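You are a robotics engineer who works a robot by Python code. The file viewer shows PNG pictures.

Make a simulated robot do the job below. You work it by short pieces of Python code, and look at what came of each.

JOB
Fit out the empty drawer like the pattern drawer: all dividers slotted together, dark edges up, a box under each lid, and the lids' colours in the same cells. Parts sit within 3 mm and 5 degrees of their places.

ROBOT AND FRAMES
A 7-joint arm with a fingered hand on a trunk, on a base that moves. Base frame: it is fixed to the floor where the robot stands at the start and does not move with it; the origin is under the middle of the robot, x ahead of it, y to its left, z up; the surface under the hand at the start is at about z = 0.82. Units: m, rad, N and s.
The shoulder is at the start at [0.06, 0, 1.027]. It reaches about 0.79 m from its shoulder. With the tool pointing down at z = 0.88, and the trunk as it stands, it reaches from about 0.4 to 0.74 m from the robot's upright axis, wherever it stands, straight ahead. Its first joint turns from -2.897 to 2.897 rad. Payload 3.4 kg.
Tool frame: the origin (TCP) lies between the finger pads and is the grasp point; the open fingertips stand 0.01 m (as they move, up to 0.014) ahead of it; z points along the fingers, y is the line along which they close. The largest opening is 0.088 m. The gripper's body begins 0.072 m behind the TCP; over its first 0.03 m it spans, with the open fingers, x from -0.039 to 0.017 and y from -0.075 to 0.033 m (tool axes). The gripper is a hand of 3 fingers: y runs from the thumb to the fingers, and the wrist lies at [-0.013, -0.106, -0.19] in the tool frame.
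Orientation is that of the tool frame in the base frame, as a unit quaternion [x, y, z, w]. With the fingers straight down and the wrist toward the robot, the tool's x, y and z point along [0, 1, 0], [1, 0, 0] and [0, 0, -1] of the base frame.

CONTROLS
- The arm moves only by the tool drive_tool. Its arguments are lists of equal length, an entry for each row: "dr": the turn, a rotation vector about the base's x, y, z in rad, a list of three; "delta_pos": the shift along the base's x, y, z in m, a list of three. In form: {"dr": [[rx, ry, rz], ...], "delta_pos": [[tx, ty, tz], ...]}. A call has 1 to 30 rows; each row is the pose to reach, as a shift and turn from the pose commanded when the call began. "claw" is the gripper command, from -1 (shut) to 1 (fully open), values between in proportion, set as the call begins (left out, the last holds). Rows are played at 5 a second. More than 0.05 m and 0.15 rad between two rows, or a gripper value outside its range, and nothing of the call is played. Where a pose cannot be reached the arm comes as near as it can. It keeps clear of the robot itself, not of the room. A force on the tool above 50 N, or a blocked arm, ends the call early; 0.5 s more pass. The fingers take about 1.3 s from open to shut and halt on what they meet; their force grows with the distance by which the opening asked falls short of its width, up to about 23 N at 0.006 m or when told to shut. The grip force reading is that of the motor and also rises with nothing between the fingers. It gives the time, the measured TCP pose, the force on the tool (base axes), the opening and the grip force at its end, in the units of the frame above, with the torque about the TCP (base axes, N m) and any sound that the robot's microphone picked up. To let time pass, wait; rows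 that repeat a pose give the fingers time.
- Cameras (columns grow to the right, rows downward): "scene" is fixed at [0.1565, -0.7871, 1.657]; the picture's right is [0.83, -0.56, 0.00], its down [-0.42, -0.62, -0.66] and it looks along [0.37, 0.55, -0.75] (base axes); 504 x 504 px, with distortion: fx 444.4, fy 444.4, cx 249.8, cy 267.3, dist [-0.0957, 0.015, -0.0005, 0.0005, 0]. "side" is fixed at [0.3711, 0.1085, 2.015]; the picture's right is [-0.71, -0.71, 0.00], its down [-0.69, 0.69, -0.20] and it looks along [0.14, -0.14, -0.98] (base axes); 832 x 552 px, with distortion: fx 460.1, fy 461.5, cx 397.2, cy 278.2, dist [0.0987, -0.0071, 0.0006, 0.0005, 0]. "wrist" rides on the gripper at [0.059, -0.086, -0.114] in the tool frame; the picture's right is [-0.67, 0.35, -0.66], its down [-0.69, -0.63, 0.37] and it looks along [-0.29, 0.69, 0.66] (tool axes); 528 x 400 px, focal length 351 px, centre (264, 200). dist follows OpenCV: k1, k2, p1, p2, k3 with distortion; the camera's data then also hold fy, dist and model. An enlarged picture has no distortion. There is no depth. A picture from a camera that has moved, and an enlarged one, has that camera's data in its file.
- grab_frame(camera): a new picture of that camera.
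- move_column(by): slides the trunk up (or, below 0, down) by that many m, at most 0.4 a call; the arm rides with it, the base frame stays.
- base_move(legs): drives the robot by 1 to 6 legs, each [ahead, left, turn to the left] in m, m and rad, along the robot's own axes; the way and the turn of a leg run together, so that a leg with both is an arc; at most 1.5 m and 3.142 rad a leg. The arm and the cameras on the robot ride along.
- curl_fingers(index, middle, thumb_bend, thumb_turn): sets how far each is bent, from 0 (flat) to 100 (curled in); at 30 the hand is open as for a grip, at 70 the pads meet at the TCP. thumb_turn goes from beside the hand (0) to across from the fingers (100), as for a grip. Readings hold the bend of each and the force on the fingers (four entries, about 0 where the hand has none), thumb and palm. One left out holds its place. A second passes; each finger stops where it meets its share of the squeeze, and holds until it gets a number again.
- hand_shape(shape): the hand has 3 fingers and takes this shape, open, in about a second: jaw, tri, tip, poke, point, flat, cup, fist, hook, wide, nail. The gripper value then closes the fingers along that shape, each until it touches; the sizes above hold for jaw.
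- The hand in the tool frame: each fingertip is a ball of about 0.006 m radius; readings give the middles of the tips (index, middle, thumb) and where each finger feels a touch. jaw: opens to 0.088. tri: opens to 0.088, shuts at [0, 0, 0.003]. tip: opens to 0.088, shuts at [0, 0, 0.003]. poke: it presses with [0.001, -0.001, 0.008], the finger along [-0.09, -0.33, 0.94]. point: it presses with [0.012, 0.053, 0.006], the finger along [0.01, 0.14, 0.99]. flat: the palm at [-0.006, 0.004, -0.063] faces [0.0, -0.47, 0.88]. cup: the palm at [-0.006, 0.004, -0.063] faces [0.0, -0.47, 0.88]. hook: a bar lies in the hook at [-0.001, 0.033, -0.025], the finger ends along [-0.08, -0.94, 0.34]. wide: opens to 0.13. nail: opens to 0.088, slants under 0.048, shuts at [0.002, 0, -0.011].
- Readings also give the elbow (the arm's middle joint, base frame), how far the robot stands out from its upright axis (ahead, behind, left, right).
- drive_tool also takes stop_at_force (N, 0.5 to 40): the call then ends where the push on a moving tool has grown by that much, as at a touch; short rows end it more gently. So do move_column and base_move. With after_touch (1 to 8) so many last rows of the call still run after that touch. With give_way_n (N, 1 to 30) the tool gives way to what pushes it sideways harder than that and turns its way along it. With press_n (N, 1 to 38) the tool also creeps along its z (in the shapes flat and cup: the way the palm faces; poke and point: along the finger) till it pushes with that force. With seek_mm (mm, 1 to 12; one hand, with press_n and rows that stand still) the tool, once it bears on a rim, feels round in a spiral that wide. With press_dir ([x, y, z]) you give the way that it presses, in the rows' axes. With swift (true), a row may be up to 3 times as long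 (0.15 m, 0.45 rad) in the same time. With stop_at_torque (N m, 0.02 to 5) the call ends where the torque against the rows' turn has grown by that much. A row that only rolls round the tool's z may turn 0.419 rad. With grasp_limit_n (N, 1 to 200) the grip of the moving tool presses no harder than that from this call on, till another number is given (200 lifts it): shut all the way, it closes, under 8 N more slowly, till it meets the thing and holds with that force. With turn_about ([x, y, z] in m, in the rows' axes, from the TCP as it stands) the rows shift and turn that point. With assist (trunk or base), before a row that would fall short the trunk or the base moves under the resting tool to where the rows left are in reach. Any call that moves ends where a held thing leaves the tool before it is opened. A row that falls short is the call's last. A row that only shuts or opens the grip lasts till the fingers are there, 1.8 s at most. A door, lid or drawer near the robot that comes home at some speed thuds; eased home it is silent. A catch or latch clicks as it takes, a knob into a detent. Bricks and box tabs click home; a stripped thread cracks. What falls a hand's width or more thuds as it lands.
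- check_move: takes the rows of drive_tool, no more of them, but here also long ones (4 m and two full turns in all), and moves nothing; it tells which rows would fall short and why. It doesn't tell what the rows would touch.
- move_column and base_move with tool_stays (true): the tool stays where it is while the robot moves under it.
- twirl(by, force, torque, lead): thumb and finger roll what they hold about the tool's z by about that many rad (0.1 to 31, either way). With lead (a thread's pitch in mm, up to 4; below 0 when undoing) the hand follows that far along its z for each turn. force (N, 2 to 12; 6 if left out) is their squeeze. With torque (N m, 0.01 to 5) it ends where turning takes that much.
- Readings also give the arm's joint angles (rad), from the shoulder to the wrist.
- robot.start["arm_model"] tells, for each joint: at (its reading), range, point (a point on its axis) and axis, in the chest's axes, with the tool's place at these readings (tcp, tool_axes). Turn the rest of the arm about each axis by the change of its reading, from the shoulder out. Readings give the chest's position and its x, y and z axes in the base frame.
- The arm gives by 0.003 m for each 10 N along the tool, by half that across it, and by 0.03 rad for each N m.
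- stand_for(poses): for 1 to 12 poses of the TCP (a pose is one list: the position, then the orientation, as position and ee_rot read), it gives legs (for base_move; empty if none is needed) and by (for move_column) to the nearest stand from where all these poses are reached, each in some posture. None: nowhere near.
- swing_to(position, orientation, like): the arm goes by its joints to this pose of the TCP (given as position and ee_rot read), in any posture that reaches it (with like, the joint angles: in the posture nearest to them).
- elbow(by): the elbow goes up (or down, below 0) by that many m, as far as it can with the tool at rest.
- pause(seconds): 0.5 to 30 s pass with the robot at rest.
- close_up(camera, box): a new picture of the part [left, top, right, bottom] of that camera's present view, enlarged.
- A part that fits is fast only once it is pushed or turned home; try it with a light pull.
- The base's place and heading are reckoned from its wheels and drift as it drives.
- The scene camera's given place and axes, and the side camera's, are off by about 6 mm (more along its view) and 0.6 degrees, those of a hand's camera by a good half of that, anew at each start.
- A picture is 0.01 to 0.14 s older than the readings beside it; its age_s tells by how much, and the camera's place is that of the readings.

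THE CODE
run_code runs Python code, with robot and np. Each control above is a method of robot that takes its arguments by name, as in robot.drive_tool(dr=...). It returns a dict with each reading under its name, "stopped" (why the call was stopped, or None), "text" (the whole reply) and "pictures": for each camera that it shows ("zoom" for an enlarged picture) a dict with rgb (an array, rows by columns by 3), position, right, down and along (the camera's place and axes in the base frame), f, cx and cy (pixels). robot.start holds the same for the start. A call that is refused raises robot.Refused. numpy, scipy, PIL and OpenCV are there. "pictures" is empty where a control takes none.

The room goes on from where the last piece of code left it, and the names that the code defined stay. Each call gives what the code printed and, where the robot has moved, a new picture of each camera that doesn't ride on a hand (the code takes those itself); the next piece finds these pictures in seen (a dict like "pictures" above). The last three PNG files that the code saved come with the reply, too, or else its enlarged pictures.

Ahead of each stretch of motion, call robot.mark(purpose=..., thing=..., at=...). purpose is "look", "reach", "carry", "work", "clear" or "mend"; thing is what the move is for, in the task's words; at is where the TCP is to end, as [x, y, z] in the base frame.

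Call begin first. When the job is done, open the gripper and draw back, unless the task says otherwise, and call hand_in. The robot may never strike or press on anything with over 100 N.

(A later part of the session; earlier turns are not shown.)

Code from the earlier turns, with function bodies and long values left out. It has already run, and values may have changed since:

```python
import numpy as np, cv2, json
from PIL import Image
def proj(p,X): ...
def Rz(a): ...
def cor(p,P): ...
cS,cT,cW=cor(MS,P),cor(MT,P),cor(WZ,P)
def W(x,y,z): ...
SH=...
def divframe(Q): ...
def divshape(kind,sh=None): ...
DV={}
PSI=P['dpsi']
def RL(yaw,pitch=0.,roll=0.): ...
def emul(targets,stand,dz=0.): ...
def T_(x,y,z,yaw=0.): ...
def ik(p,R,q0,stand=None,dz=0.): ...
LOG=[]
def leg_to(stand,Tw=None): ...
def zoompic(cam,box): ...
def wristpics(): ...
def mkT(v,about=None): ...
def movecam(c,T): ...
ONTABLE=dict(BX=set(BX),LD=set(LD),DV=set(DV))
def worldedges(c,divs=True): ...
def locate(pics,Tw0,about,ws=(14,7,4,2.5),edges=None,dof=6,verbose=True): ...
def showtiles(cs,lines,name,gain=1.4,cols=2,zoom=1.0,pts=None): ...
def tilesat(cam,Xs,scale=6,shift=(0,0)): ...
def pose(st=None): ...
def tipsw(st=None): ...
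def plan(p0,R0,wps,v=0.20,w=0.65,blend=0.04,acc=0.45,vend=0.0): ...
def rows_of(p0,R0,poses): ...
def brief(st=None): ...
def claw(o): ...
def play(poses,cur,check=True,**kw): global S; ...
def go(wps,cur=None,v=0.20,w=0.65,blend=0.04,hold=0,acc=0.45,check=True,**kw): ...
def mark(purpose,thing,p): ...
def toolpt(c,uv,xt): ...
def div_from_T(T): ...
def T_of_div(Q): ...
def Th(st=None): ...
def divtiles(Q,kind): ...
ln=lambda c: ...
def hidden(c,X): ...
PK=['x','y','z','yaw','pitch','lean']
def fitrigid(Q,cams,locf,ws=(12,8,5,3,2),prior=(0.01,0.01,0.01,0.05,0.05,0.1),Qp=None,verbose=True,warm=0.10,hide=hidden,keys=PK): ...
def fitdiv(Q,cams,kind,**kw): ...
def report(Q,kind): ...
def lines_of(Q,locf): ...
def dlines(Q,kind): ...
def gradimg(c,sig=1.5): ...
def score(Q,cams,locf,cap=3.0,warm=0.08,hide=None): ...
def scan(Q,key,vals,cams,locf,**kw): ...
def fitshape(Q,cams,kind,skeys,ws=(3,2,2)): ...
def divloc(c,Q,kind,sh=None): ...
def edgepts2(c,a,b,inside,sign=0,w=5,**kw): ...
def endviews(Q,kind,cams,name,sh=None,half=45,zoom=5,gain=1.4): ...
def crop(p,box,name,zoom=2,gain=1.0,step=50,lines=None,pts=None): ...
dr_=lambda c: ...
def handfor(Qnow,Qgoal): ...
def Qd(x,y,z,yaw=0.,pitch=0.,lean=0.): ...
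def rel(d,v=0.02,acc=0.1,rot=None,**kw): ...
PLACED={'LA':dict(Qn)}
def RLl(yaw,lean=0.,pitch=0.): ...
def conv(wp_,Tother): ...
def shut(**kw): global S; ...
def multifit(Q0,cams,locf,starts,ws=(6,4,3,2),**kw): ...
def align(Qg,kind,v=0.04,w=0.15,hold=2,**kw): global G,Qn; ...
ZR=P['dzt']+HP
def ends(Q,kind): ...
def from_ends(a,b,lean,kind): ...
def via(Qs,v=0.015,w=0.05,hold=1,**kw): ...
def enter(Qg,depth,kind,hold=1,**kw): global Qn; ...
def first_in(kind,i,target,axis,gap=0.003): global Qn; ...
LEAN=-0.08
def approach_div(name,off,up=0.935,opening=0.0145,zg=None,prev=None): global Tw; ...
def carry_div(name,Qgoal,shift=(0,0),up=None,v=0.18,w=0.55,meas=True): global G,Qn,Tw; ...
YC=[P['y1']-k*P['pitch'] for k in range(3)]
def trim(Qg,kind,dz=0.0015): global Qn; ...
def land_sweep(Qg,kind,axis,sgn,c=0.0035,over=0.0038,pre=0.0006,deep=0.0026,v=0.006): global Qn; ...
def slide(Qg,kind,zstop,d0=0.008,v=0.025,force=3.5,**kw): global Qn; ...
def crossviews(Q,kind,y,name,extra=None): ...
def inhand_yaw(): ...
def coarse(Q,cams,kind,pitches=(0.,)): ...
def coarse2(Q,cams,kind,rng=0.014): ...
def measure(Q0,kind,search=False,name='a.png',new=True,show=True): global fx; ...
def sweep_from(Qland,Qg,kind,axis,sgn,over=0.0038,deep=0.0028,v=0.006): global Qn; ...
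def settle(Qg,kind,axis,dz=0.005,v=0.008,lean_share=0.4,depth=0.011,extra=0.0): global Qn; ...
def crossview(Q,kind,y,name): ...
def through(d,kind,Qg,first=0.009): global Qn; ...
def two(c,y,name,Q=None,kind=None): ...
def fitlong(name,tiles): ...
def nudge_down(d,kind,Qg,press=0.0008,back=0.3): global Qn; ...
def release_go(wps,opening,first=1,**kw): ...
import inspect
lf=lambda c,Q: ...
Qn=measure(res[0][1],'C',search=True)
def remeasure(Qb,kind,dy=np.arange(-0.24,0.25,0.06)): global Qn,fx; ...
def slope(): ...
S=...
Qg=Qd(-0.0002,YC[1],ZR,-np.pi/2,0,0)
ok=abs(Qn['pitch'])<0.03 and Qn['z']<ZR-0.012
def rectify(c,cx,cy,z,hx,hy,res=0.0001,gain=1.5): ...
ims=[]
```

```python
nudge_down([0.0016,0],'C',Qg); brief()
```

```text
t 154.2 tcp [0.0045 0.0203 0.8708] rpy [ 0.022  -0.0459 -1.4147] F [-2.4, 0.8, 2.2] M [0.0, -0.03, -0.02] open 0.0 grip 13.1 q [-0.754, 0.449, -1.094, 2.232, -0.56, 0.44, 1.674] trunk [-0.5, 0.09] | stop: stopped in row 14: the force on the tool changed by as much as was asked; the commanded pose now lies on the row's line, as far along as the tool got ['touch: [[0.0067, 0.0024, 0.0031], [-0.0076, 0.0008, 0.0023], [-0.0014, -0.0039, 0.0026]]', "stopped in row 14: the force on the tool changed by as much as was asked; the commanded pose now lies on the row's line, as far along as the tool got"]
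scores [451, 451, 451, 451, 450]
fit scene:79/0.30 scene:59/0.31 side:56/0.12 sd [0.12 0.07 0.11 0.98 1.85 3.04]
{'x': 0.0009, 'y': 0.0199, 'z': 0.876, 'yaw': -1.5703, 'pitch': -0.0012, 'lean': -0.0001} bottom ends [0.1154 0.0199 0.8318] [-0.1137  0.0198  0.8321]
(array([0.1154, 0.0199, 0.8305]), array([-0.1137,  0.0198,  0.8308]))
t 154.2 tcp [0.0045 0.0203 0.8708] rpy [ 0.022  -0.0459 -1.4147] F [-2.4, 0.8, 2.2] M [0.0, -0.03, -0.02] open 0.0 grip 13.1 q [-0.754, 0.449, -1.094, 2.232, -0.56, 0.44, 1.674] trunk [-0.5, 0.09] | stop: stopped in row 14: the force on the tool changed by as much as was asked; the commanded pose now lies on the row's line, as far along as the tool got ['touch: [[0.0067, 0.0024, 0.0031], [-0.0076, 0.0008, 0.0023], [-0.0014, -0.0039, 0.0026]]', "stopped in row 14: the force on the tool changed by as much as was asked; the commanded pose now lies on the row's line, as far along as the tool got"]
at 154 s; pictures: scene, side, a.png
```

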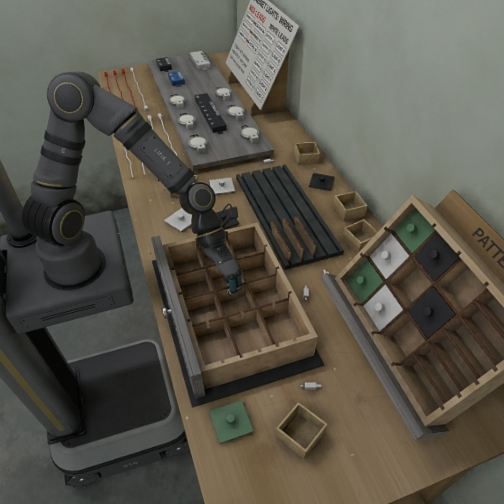

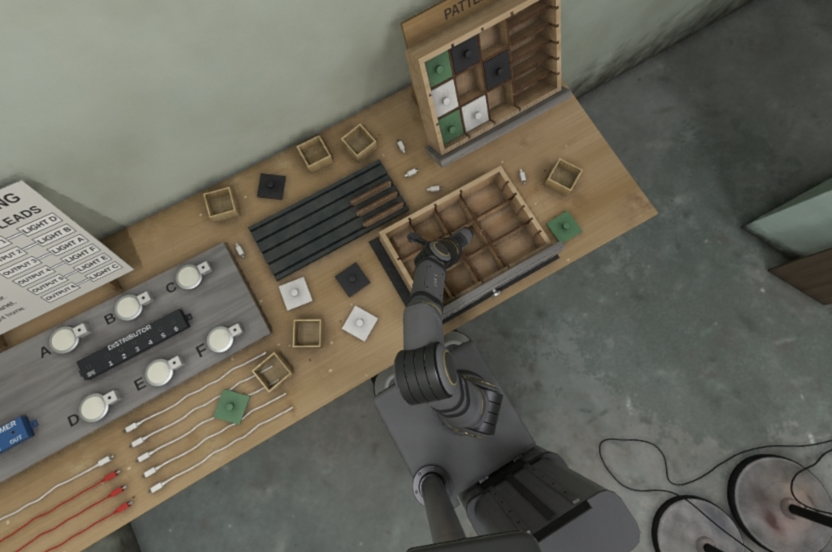

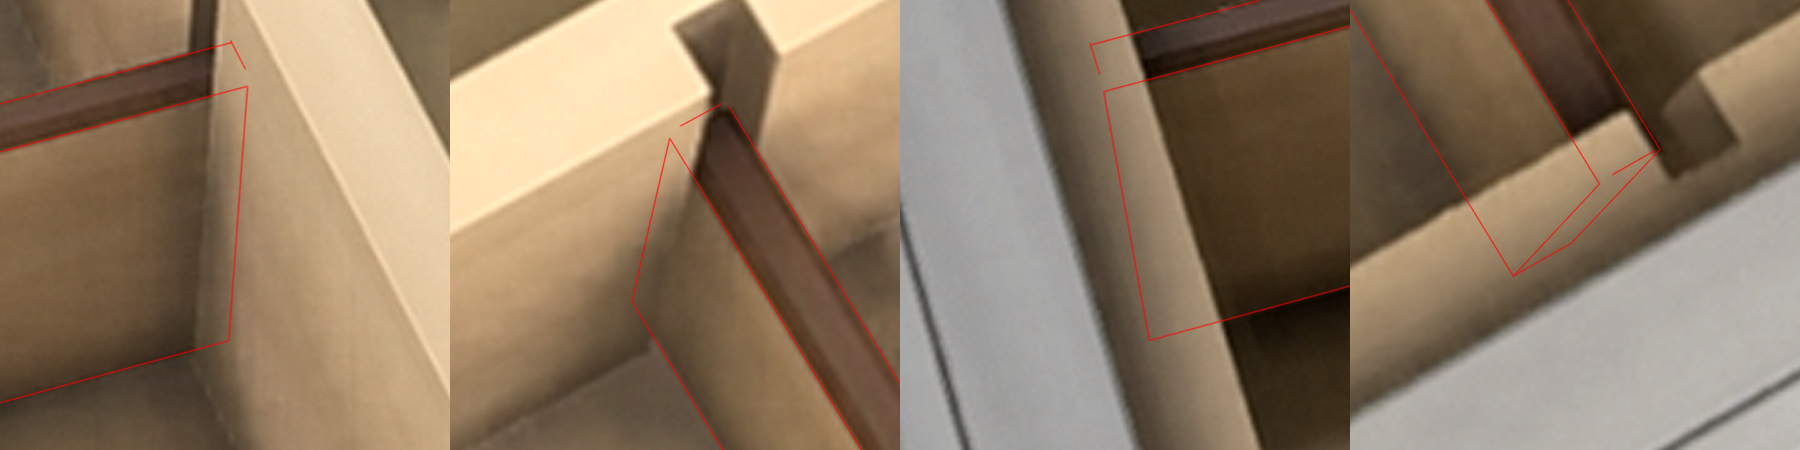

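```python
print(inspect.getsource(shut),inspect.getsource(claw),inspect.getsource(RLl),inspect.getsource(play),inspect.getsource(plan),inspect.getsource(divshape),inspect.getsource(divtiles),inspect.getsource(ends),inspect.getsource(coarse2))
print(PLACED if not isinstance(PLACED,dict) else list(PLACED)); print({k:{a:round(float(b),4) for a,b in DV[k].items()} for k in ('S1','S2','S3')}); print(ONTABLE, SH)
print(Rz(PSI).T@RLl(0,LEAN))
PLACED['C1']=Qd(-0.0002,0.0199,0.876,-np.pi/2,0,0) if isinstance(PLACED,dict) else None
approach_div('S3',0.0)
```

```text
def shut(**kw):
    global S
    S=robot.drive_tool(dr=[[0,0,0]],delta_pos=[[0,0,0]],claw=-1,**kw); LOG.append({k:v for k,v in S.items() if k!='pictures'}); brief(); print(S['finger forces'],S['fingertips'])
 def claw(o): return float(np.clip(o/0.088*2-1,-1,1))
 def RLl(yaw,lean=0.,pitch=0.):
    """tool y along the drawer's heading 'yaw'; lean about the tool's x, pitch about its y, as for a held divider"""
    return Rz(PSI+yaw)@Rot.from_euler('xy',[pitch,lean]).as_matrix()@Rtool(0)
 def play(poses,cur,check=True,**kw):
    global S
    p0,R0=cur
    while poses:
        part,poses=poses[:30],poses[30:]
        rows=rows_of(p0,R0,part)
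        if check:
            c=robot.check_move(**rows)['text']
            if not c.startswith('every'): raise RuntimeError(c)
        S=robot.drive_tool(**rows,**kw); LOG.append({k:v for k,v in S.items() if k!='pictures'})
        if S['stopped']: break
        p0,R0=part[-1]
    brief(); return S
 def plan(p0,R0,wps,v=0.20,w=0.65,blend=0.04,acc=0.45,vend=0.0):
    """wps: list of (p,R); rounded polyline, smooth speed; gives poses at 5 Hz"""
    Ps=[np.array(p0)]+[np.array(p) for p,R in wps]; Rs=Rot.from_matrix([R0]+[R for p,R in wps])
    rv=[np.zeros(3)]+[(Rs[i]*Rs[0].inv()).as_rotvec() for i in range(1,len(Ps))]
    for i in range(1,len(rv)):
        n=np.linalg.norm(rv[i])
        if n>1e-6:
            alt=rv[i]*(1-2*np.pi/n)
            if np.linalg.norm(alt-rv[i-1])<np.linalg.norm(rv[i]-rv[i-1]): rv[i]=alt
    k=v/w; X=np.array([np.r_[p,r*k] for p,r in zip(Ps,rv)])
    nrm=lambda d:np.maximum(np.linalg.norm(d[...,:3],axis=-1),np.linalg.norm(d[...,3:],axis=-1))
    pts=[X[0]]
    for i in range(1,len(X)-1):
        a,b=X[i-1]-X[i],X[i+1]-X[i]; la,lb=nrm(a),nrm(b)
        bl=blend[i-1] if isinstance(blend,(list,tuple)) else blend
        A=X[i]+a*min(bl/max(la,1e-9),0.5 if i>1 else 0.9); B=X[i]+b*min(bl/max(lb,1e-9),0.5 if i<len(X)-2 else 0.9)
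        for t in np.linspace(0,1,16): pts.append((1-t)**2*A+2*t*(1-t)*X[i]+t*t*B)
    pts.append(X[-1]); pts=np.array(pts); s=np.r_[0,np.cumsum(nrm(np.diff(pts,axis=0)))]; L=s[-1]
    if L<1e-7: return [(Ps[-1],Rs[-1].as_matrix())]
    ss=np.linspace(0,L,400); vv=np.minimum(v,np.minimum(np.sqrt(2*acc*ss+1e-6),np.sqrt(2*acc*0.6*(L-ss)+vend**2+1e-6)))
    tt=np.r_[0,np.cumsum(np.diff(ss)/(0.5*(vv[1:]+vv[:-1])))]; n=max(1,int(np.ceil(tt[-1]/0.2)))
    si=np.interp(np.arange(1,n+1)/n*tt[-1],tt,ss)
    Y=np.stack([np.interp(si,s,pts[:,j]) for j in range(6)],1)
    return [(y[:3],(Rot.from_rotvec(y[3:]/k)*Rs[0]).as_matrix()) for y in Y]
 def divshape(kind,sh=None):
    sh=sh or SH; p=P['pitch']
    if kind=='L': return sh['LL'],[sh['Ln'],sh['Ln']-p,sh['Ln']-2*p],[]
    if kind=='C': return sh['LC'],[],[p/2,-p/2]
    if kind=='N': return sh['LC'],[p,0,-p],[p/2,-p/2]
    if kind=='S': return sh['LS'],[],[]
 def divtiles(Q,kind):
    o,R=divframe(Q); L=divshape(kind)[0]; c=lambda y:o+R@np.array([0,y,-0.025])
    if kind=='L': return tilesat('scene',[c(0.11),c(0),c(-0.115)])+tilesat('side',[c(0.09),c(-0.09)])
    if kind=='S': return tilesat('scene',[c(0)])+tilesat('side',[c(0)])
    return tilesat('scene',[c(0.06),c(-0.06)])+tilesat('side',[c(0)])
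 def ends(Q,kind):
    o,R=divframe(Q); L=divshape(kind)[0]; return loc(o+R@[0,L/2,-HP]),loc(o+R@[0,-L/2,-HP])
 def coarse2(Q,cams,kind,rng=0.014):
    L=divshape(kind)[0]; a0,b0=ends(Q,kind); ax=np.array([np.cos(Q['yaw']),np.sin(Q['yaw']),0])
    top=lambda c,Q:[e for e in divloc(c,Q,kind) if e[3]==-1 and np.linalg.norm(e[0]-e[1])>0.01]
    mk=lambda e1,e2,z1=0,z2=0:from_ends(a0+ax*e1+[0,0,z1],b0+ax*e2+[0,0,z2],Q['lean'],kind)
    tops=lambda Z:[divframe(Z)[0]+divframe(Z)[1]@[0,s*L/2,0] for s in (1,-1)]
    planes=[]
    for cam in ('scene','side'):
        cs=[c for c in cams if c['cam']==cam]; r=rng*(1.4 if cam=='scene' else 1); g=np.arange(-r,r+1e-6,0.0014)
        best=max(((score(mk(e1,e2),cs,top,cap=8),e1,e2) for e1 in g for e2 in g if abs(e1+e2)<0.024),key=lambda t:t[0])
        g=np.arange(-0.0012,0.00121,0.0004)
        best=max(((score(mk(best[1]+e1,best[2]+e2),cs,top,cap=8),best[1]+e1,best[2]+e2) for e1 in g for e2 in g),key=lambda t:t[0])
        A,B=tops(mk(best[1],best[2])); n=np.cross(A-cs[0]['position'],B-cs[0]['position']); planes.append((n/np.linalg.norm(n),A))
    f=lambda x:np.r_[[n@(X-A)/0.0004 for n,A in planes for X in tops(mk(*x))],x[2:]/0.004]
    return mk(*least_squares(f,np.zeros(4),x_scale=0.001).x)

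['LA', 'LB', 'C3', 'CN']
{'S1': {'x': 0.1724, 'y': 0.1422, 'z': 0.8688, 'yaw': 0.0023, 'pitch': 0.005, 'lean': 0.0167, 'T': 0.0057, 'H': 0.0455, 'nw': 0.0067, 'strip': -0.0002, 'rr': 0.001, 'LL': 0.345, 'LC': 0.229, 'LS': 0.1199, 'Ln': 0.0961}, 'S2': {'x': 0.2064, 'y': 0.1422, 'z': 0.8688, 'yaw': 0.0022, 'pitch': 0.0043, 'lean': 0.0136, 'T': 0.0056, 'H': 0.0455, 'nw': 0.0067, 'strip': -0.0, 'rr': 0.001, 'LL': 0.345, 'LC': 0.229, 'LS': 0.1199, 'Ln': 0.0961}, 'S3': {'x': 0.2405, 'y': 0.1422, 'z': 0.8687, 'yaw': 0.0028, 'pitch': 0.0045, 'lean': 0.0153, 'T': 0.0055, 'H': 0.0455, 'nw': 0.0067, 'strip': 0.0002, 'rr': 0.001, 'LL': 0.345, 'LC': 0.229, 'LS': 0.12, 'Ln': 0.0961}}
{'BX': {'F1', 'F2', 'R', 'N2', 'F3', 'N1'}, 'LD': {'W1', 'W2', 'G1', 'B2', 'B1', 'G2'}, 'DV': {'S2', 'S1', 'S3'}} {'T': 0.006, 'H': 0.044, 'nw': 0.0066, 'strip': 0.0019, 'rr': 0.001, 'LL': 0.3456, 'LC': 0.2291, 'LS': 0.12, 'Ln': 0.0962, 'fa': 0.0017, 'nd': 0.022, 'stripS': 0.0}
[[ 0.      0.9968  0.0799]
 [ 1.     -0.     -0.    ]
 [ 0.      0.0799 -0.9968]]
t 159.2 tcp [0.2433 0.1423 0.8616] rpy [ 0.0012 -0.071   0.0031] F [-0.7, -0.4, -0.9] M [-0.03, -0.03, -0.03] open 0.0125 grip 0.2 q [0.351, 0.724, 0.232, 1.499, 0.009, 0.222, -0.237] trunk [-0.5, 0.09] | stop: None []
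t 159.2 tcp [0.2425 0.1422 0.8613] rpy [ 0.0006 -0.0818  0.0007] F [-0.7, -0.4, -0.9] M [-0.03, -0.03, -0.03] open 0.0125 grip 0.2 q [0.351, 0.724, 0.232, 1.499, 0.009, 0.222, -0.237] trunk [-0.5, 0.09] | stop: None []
at 159 s; pictures: scene, side
```

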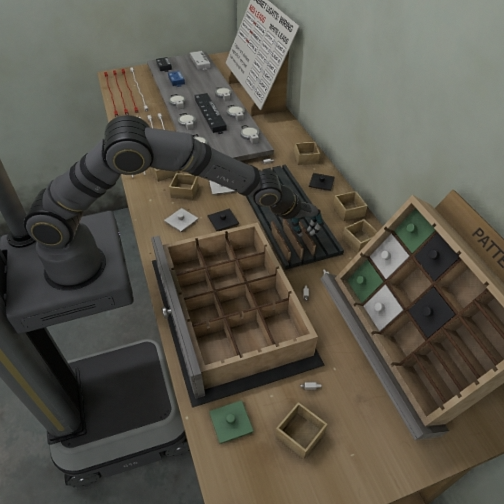

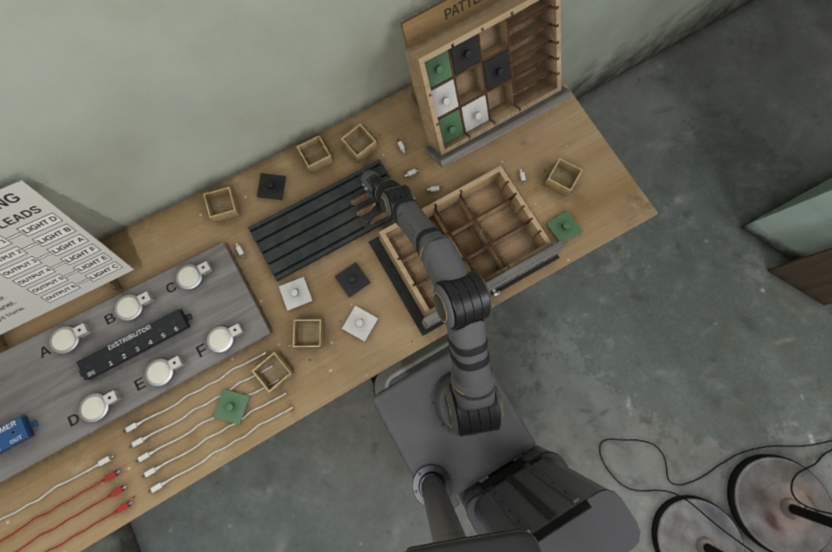

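```python
def profile(cam,xt,ys=(-0.09,0.06),zs=(-0.10,0.02),res=0.0002,gain=2.0):
    p,R=pose(); c=tilesat(cam,[p+R@[0,-0.015,-0.04]],scale=5)[0]
    Yg,Zg=np.meshgrid(np.arange(*ys,res),np.arange(*zs,res))
    pts=p+xt*R[:,0]+Yg[...,None]*R[:,1]+Zg[...,None]*R[:,2]
    uv=proj(c,pts.reshape(-1,3)).reshape(Yg.shape+(2,)).astype(np.float32)
    im=np.clip(cv2.remap(c['rgb'],uv[...,0]-0.5,uv[...,1]-0.5,cv2.INTER_CUBIC).astype(float)*gain,0,255).astype(np.uint8); ov=im.copy()
    for y in np.arange(-0.1,0.1,0.01):
        u=int(round((y-ys[0])/res)); cv2.line(ov,(u,0),(u,im.shape[0]),(255,255,0) if abs(y)>1e-6 else (255,0,0),1); cv2.putText(im,'%d'%round(y*1000),(u+2,12),0,0.4,(255,255,255),1)
    for z in np.arange(-0.12,0.03,0.01):
        v=int(round((z-zs[0])/res)); cv2.line(ov,(0,v),(im.shape[1],v),(255,255,0) if abs(z)>1e-6 else (255,0,0),1); cv2.putText(im,'%d'%round(z*1000),(2,v-2),0,0.4,(255,255,255),1)
    return cv2.addWeighted(ov,0.3,im,0.7,0),c
a,c=profile('scene',-0.012); b,_=profile('scene',0.0)
Image.fromarray(np.hstack([a,b])).save('a.png'); crop(c,(0,0,504,504),'b.png',zoom=2,gain=1.8,step=0)
print(S['fingertips'],S['bend'])
```

```text
[[0.005, 0.0132, 0.003], [-0.0088, 0.0126, 0.0035], [-0.0002, -0.0141, 0.0025]] [64.0, 63.0, 66.0, 100.0]
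at 159 s; pictures: a.png, b.png
```

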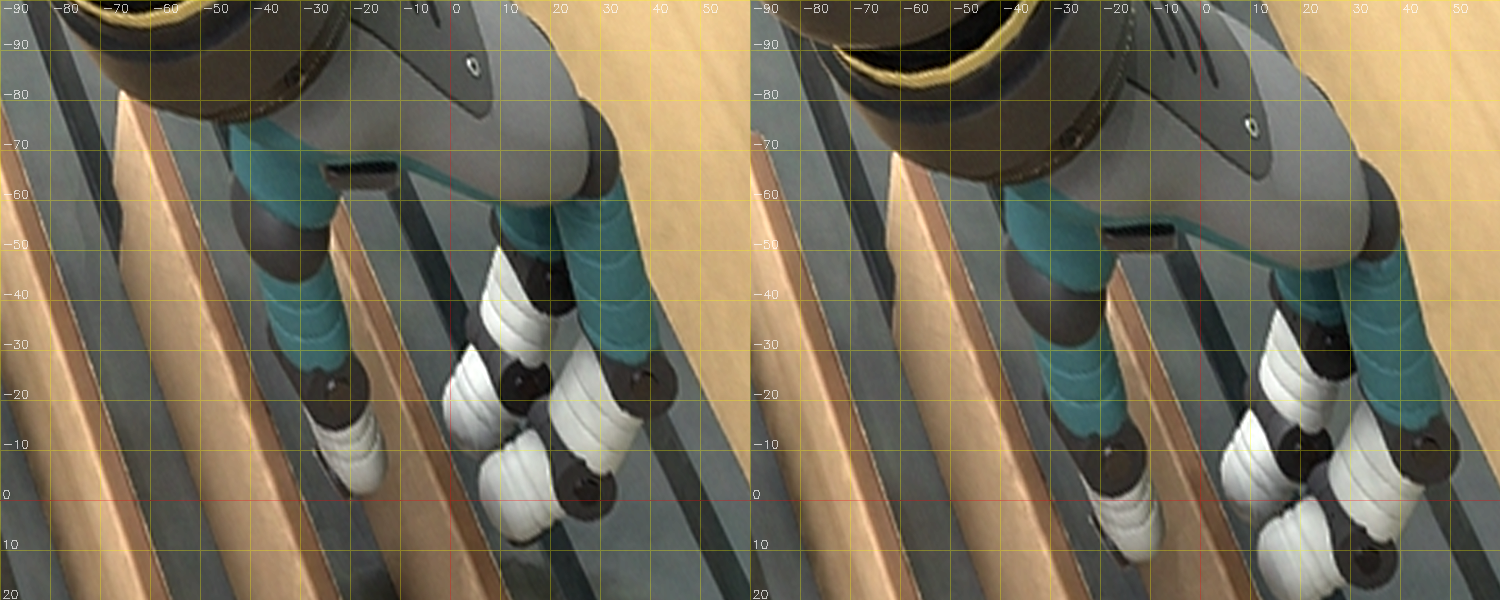

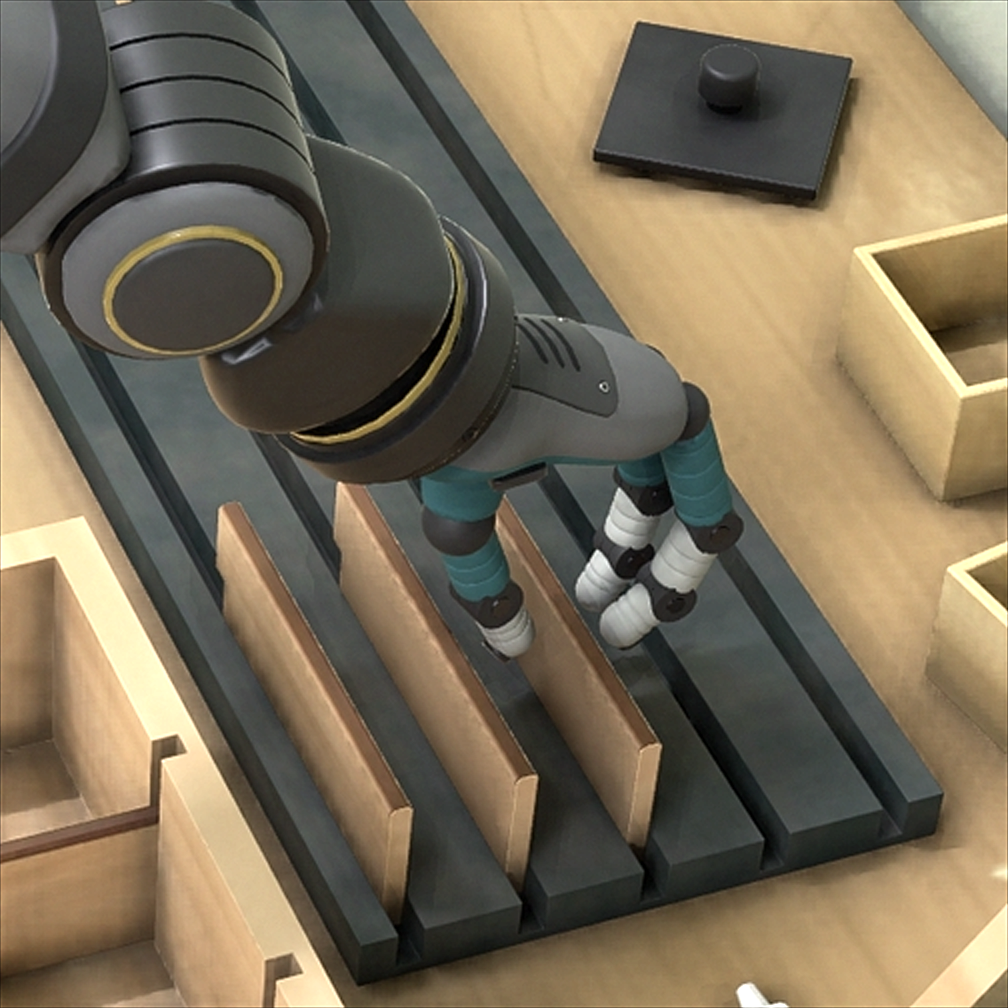

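```python
a=zoompic('scene',[395,320,495,420]); b=zoompic('scene',[250,190,350,290]); c=zoompic('side',[470,0,590,110])
ims=[cv2.resize(np.clip(x['rgb'].astype(float)*1.5,0,255).astype(np.uint8),(int(600*x['rgb'].shape[1]/x['rgb'].shape[0]),600)) for x in (a,b,c)]
Image.fromarray(np.hstack(ims)).save('a.png')
```

```text
at 159 s; pictures: none, as the robot has not moved
```

```python
import os; print(os.getcwd(), os.listdir('.')[:30])
Image.fromarray(np.hstack(ims)).resize((1750,500)).save('b.png')
```

```text
/workdir/runs/start0 ['now.json', '.link', 'm0.pkl', '.new', 'a.png', '.mark', 'c.png', '.shown', 'printed.txt', 'pics', 'b.png']
at 159 s; pictures: b.png
```

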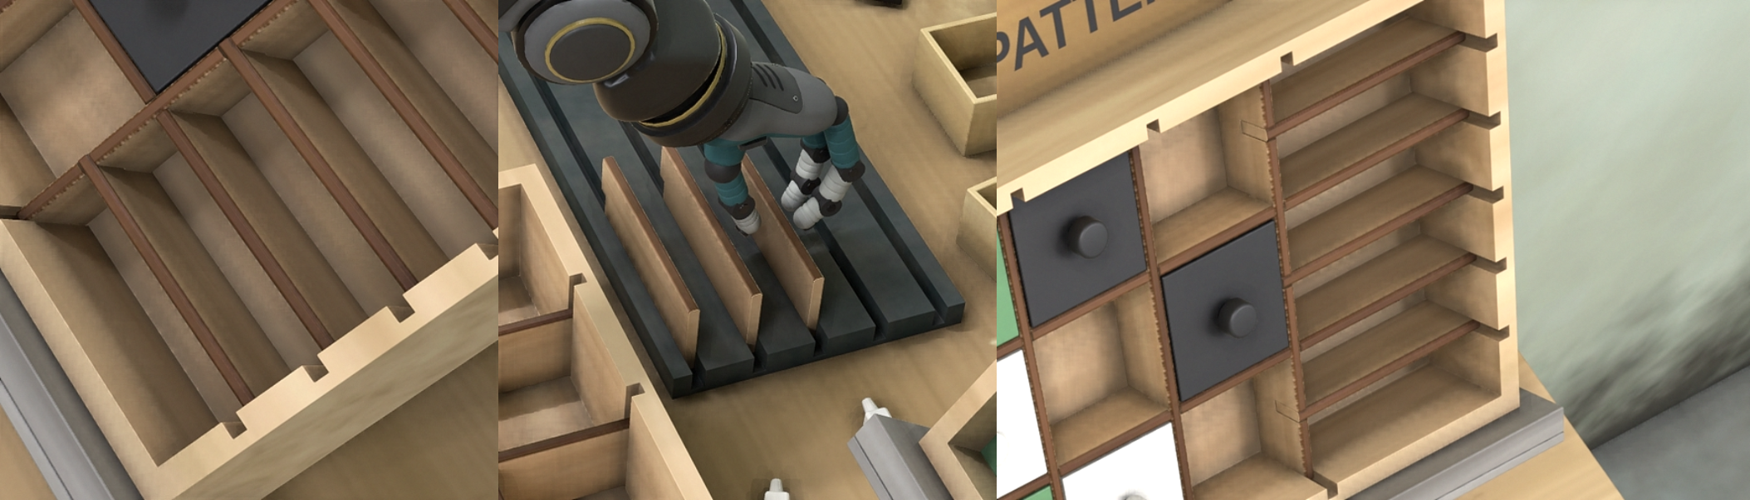

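```python
Qt={k:DV['S1'][k] for k in PK}
Q_=measure(Qt,'S')
```

```text
scores [167, 159, 159, 158, 157, 157, 155, 133, 112]
fit scene:41/0.20 side:12/0.65 sd [ 0.27  0.32  0.68  3.64 11.74  5.2 ]
{'x': 0.1711, 'y': 0.1439, 'z': 0.8744, 'yaw': -0.0173, 'pitch': -0.0496, 'lean': -0.0493} bottom ends [0.1744 0.2016 0.8275] [0.172  0.0818 0.8335]
at 159 s; pictures: a.png
```

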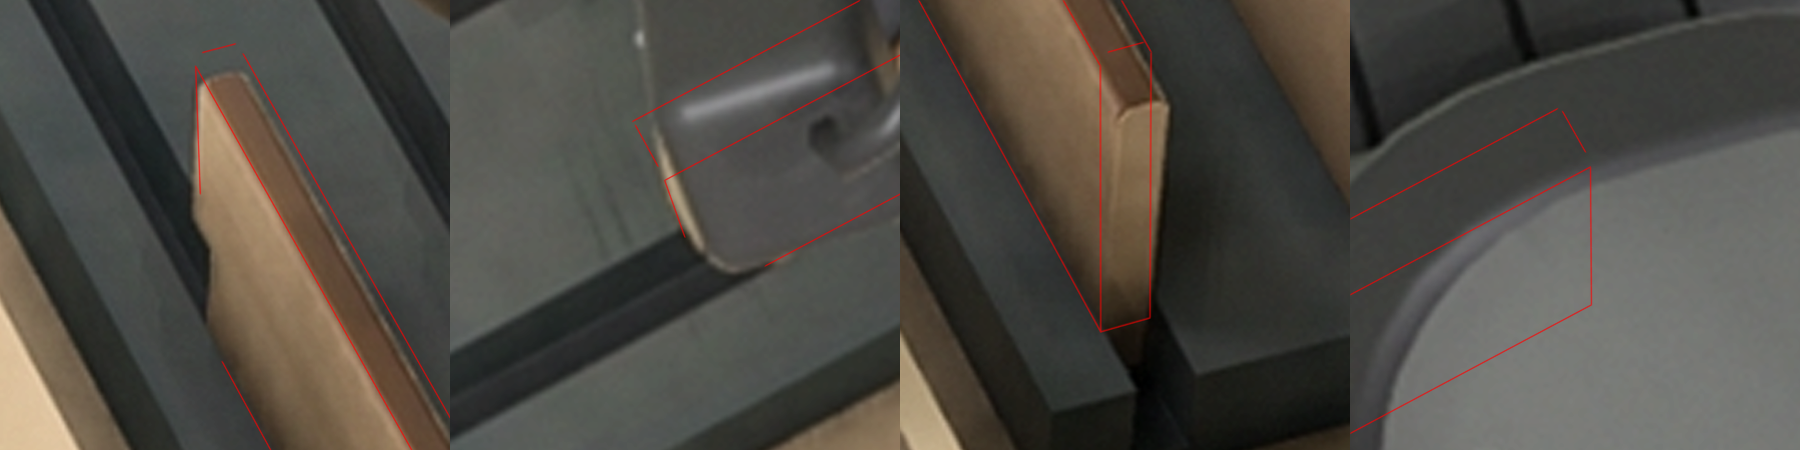

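```python
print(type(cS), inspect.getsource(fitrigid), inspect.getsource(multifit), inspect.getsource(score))
SHS={**SH,'T':0.006,'H':0.0448,'strip':0.0003,'fa':0.0024,'nd':0.0224}
_divloc=divloc
def divloc(c,Q,kind,sh=None):
    if kind=='S' and (sh is None or sh is SH): sh=SHS
    E=_divloc(c,Q,kind,sh)
    if kind=='S':
        o,R=divframe(Q); v=R.T@(np.asarray(c['position'])-o); s=1 if v[0]>0 else -1; t=sh['T']/2; y=sh['LS']/2
        if abs(v[0])/np.hypot(v[0],v[2])>0.06:
            E.append((np.array([s*t,y-0.006,-sh['nd']-0.001]),np.array([s*t,y-0.006,-sh['H']]),np.array([s*t,y-0.012,-0.03]),0))
    return E
cams0=[cS,cT] if isinstance(cS,dict) else list(cS)+list(cT)
for nm in ('S1','S3'):
    Qt={k:DV[nm][k] for k in PK}
    Q_=fitrigid(Qt,cams0,lambda c,Q:divloc(c,Q,'S'),ws=(3,2,2)); print({k:round(float(v),4) for k,v in Q_.items()})
endviews(Q_,'S',cams0,'b.png')
```

```text
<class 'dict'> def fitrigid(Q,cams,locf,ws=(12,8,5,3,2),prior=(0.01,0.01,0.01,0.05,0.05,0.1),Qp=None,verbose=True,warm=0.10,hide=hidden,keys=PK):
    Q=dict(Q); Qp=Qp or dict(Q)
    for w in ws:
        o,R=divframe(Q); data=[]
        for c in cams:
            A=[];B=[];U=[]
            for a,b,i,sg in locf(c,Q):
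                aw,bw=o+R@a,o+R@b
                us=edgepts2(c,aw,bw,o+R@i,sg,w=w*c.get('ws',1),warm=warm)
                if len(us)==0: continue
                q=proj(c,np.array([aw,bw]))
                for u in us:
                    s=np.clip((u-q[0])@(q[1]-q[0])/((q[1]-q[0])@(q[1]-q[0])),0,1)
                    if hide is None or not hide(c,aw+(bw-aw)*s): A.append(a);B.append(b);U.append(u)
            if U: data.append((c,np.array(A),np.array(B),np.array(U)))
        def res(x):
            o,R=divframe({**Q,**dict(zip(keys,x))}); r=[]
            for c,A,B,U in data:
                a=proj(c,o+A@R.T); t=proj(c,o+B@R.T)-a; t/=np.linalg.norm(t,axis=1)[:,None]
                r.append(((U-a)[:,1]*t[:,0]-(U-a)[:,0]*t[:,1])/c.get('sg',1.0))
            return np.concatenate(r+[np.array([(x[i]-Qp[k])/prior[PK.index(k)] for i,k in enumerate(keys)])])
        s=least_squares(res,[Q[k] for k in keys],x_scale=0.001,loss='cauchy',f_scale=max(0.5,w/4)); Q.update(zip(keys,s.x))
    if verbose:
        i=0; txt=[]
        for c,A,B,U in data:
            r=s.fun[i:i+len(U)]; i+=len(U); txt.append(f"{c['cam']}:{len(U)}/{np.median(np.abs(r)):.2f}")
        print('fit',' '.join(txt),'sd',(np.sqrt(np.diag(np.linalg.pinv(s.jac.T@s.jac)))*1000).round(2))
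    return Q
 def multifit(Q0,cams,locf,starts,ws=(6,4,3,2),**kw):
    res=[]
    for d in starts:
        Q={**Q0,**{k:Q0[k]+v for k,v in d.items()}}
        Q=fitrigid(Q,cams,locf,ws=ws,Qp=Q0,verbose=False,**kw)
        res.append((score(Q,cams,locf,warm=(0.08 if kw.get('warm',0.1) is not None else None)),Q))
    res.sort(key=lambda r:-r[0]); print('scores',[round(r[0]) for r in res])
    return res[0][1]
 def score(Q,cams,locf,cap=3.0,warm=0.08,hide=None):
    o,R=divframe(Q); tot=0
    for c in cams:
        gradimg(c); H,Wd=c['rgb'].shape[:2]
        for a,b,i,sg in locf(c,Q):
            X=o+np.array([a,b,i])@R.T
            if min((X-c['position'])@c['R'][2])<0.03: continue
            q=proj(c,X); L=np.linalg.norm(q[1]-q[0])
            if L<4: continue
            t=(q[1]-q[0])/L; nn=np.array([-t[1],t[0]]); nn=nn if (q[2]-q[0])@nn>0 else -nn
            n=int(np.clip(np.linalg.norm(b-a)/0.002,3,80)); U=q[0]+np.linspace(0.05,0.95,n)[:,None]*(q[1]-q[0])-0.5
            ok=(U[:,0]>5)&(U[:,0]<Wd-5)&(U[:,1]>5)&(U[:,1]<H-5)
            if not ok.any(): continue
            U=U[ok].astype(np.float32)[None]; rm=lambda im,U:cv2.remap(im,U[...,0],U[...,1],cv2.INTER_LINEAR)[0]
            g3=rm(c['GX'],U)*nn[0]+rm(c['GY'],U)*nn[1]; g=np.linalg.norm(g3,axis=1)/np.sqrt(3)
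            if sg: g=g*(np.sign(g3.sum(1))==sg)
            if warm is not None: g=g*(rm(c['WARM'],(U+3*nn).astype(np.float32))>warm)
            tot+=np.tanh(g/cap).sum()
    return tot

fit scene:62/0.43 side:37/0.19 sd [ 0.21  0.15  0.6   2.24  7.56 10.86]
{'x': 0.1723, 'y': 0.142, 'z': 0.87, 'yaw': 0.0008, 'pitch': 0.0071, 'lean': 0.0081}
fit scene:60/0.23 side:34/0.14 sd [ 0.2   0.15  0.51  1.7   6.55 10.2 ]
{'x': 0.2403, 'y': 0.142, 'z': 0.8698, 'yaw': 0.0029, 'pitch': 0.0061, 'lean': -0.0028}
at 159 s; pictures: b.png
```

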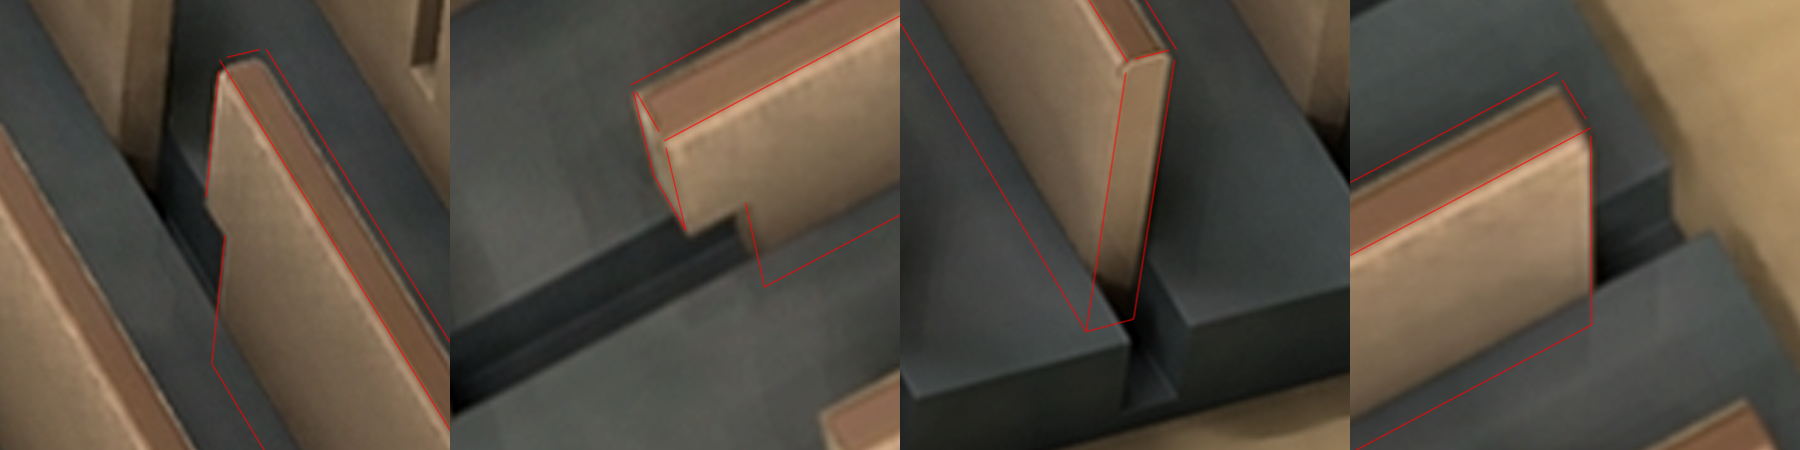

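```python
SHS={**SH,'T':0.006,'H':0.045,'strip':0.0002,'fa':0.0026,'nd':0.0222}
def divloc(c,Q,kind,sh=None):
    if kind=='S' and (sh is None or sh is SH): sh=SHS
    E=_divloc(c,Q,kind,sh)
    if kind=='S':
        o,R=divframe(Q); v=R.T@(np.asarray(c['position'])-o); s=1 if v[0]>0 else -1; t=sh['T']/2; y=sh['LS']/2
        if abs(v[0])/np.hypot(v[0],v[2])>0.06:
            E.append((np.array([s*t,y-0.0053,-sh['nd']-0.001]),np.array([s*t,y-0.0053,-sh['H']]),np.array([s*t,y-0.012,-0.03]),0))
            E.append((np.array([s*t,y,-sh['nd']]),np.array([s*t,y-0.0053,-sh['nd']]),np.array([s*t,y,-0.01]),0))
    return E
def sloc(c,Q): return [(a,b,i,0) for a,b,i,sg in divloc(c,Q,'S')]
Q_=fitrigid({k:DV['S3'][k] for k in PK},cams0,sloc,ws=(3,2,2)); print({k:round(float(v),4) for k,v in Q_.items()})
def grip(opening=0.002,limit=200):
    global S
    S=robot.drive_tool(dr=[[0,0,0]],delta_pos=[[0,0,0]],claw=claw(opening),grasp_limit_n=limit); LOG.append({k:v for k,v in S.items() if k!='pictures'}); brief(); print(S['finger forces'],S['fingertips'],S['bend'])
grip(0.002)
```

```text
fit scene:72/0.46 side:51/0.45 sd [0.18 0.18 0.32 2.24 4.44 8.61]
{'x': 0.2406, 'y': 0.1424, 'z': 0.8687, 'yaw': -0.0002, 'pitch': -0.0036, 'lean': 0.0181}
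t 160.2 tcp [0.2424 0.1423 0.8612] rpy [ 0.0018 -0.0802  0.0006] F [-0.1, -0.3, -0.1] M [-0.01, 0.0, -0.03] open 0.0042 grip 8.4 q [0.351, 0.724, 0.23, 1.499, 0.009, 0.222, -0.237] trunk [-0.5, 0.09] | stop: None ['mean force: [-0.27, -0.17, -0.05]', 'touch: [[0.0046, 0.0034, 0.0019], [-0.0087, 0.0035, 0.0017], [0.0001, -0.0016, 0.0031]]']
[4.7, 1.7, 0.0, 0.0, 7.1, 0.0] [[0.0049, 0.0079, 0.0035], [-0.0096, 0.0075, 0.0037], [-0.0003, -0.0073, 0.0021]] [69.0, 68.0, 69.0, 100.0]
at 160 s; pictures: scene, side
```

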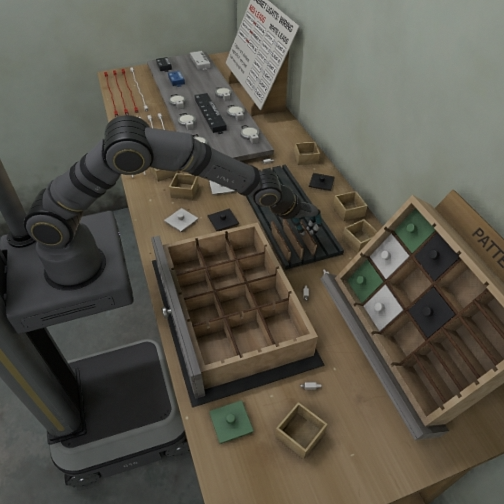

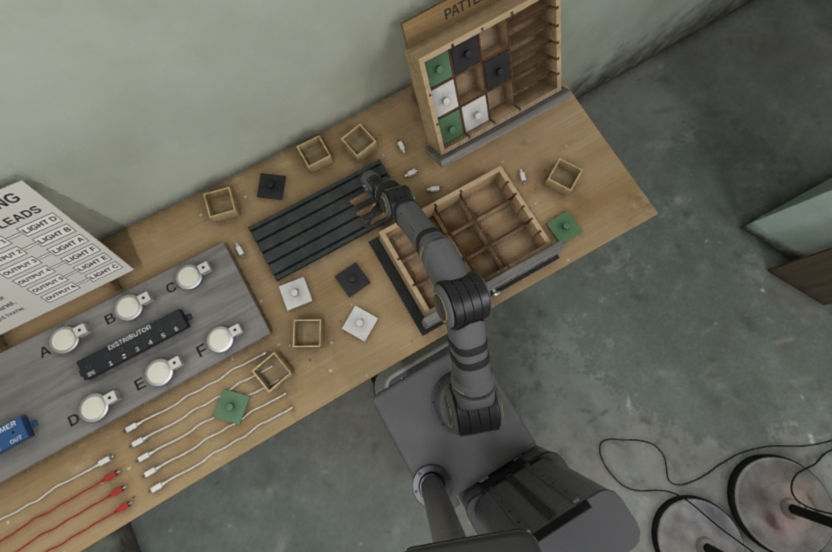

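```python
YS=-0.1140; XS={'S3':0.0761,'S2':0.0,'S1':-0.0761}
Qg=Qd(XS['S3']-0.0002,YS,ZR,0,0,0)
carry_div('S3',{**Qg,'x':Qg['x']-0.003,'z':ZR+0.004})
print(slope(),inhand_yaw())
```

```text
t 164.6 tcp [ 0.0723 -0.1136  0.936 ] rpy [-0.0011 -0.0905  0.0007] F [0.2, 0.5, 0.1] M [0.03, 0.02, 0.0] open 0.0042 grip 9.3 q [1.307, 0.569, 0.576, 1.576, 0.431, 0.62, -1.175] trunk [-0.5, 0.09] | stop: None ['mean force: [-0.12, 0.08, -0.21]', 'touch: [[0.0045, 0.0029, 0.0031], [-0.0087, 0.0042, 0.0025], [0.0004, -0.0035, 0.0018]]']
[[0.0048, 0.0076, 0.0033], [-0.0096, 0.0075, 0.0037], [-0.0003, -0.0073, 0.0021]] [4.9, 2.9, 0.1, 0.1, 7.7, 0.0]
scores [225, 222, 222, 222, 221, 220, 220, 219, 214]
fit scene:55/0.31 side:32/0.30 sd [ 0.15  0.24  0.57  3.85 12.4   4.88]
{'x': 0.0729, 'y': -0.1145, 'z': 0.9446, 'yaw': 0.0659, 'pitch': 0.0438, 'lean': -0.0138} bottom ends [ 0.0694 -0.0528  0.9032] [ 0.0774 -0.1724  0.898 ]
(array([ 0.0695, -0.0527,  0.9019]), array([ 0.0774, -0.1723,  0.8967]))
-0.098 0.06276083872697244
at 165 s; pictures: scene, side, a.png
```

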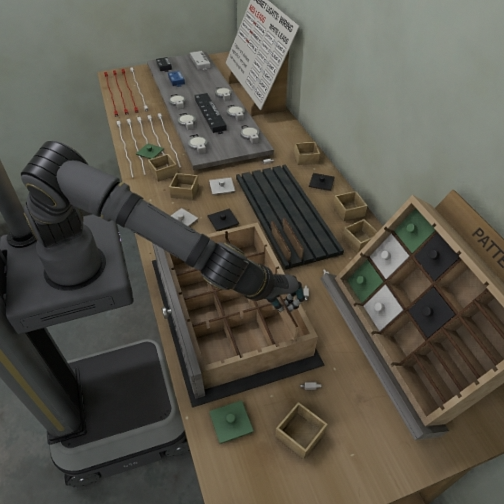

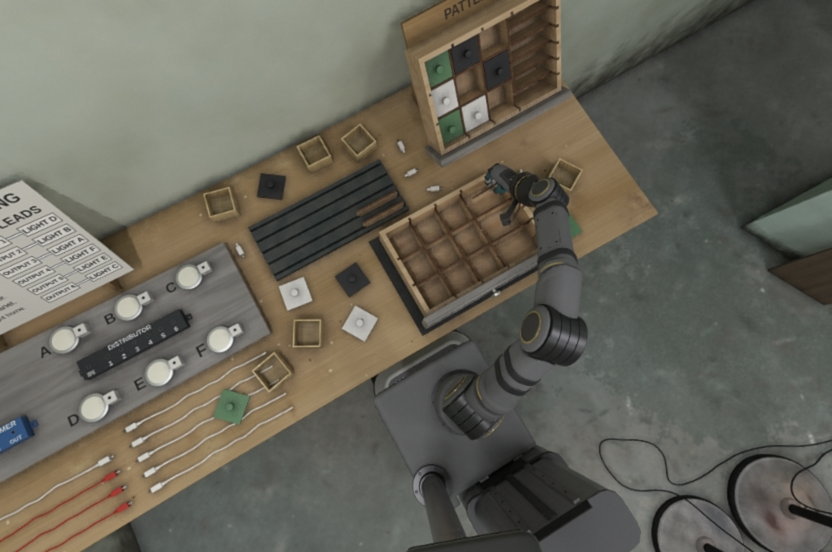

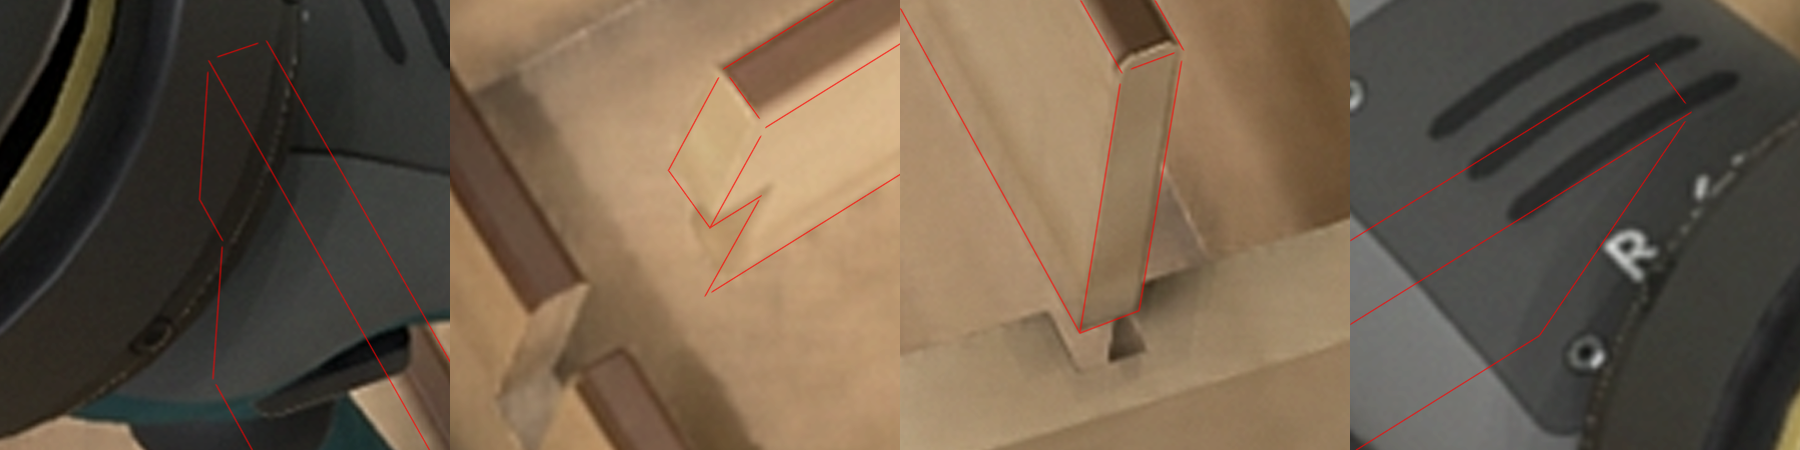

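```python
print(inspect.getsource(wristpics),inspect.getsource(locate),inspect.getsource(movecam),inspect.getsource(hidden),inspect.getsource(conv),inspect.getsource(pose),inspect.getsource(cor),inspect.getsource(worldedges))
wp=wristpics(); print(len(wp), [c['rgb'].shape for c in wp])
```

```text
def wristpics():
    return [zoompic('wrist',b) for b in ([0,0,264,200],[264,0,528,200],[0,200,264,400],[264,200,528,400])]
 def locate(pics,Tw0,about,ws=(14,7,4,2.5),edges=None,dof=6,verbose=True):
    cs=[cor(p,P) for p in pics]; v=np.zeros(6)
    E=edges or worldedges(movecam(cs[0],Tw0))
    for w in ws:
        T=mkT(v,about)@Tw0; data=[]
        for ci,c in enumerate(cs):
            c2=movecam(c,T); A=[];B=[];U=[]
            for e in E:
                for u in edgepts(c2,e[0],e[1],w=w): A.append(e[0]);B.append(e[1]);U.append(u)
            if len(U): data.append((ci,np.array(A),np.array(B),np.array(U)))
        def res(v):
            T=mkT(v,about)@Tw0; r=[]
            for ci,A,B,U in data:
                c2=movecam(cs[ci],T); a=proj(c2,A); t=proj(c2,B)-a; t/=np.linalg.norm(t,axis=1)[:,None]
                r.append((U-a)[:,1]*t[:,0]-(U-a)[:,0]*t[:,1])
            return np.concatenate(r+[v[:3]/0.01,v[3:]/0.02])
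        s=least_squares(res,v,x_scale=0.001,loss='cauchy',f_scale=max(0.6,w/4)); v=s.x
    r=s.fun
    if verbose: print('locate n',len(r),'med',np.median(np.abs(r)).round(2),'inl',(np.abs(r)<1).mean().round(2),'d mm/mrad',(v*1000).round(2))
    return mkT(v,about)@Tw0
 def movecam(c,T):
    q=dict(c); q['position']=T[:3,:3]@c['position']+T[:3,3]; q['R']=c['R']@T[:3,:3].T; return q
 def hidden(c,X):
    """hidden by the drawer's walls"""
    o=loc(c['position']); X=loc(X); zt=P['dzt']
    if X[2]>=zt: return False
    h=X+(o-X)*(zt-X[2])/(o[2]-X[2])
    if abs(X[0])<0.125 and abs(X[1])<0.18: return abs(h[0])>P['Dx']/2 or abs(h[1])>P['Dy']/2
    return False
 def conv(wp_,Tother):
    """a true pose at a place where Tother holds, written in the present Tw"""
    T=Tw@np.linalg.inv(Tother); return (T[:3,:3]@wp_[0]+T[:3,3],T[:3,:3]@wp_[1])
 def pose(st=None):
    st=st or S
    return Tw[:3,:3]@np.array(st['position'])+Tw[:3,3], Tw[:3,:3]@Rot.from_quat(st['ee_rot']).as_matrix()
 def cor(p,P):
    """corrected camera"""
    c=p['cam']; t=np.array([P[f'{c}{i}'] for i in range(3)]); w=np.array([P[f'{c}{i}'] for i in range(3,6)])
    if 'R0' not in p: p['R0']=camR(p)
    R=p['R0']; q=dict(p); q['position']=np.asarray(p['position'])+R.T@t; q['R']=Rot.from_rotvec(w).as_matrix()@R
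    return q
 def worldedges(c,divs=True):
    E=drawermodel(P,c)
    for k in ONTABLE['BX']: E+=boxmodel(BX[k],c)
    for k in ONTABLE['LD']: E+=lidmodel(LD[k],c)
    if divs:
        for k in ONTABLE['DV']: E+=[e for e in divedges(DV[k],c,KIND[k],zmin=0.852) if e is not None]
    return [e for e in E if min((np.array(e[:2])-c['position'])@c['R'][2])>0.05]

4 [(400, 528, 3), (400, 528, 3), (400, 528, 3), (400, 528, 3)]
at 165 s; pictures: 631_zoom.png, 632_zoom.png, 633_zoom.png
```

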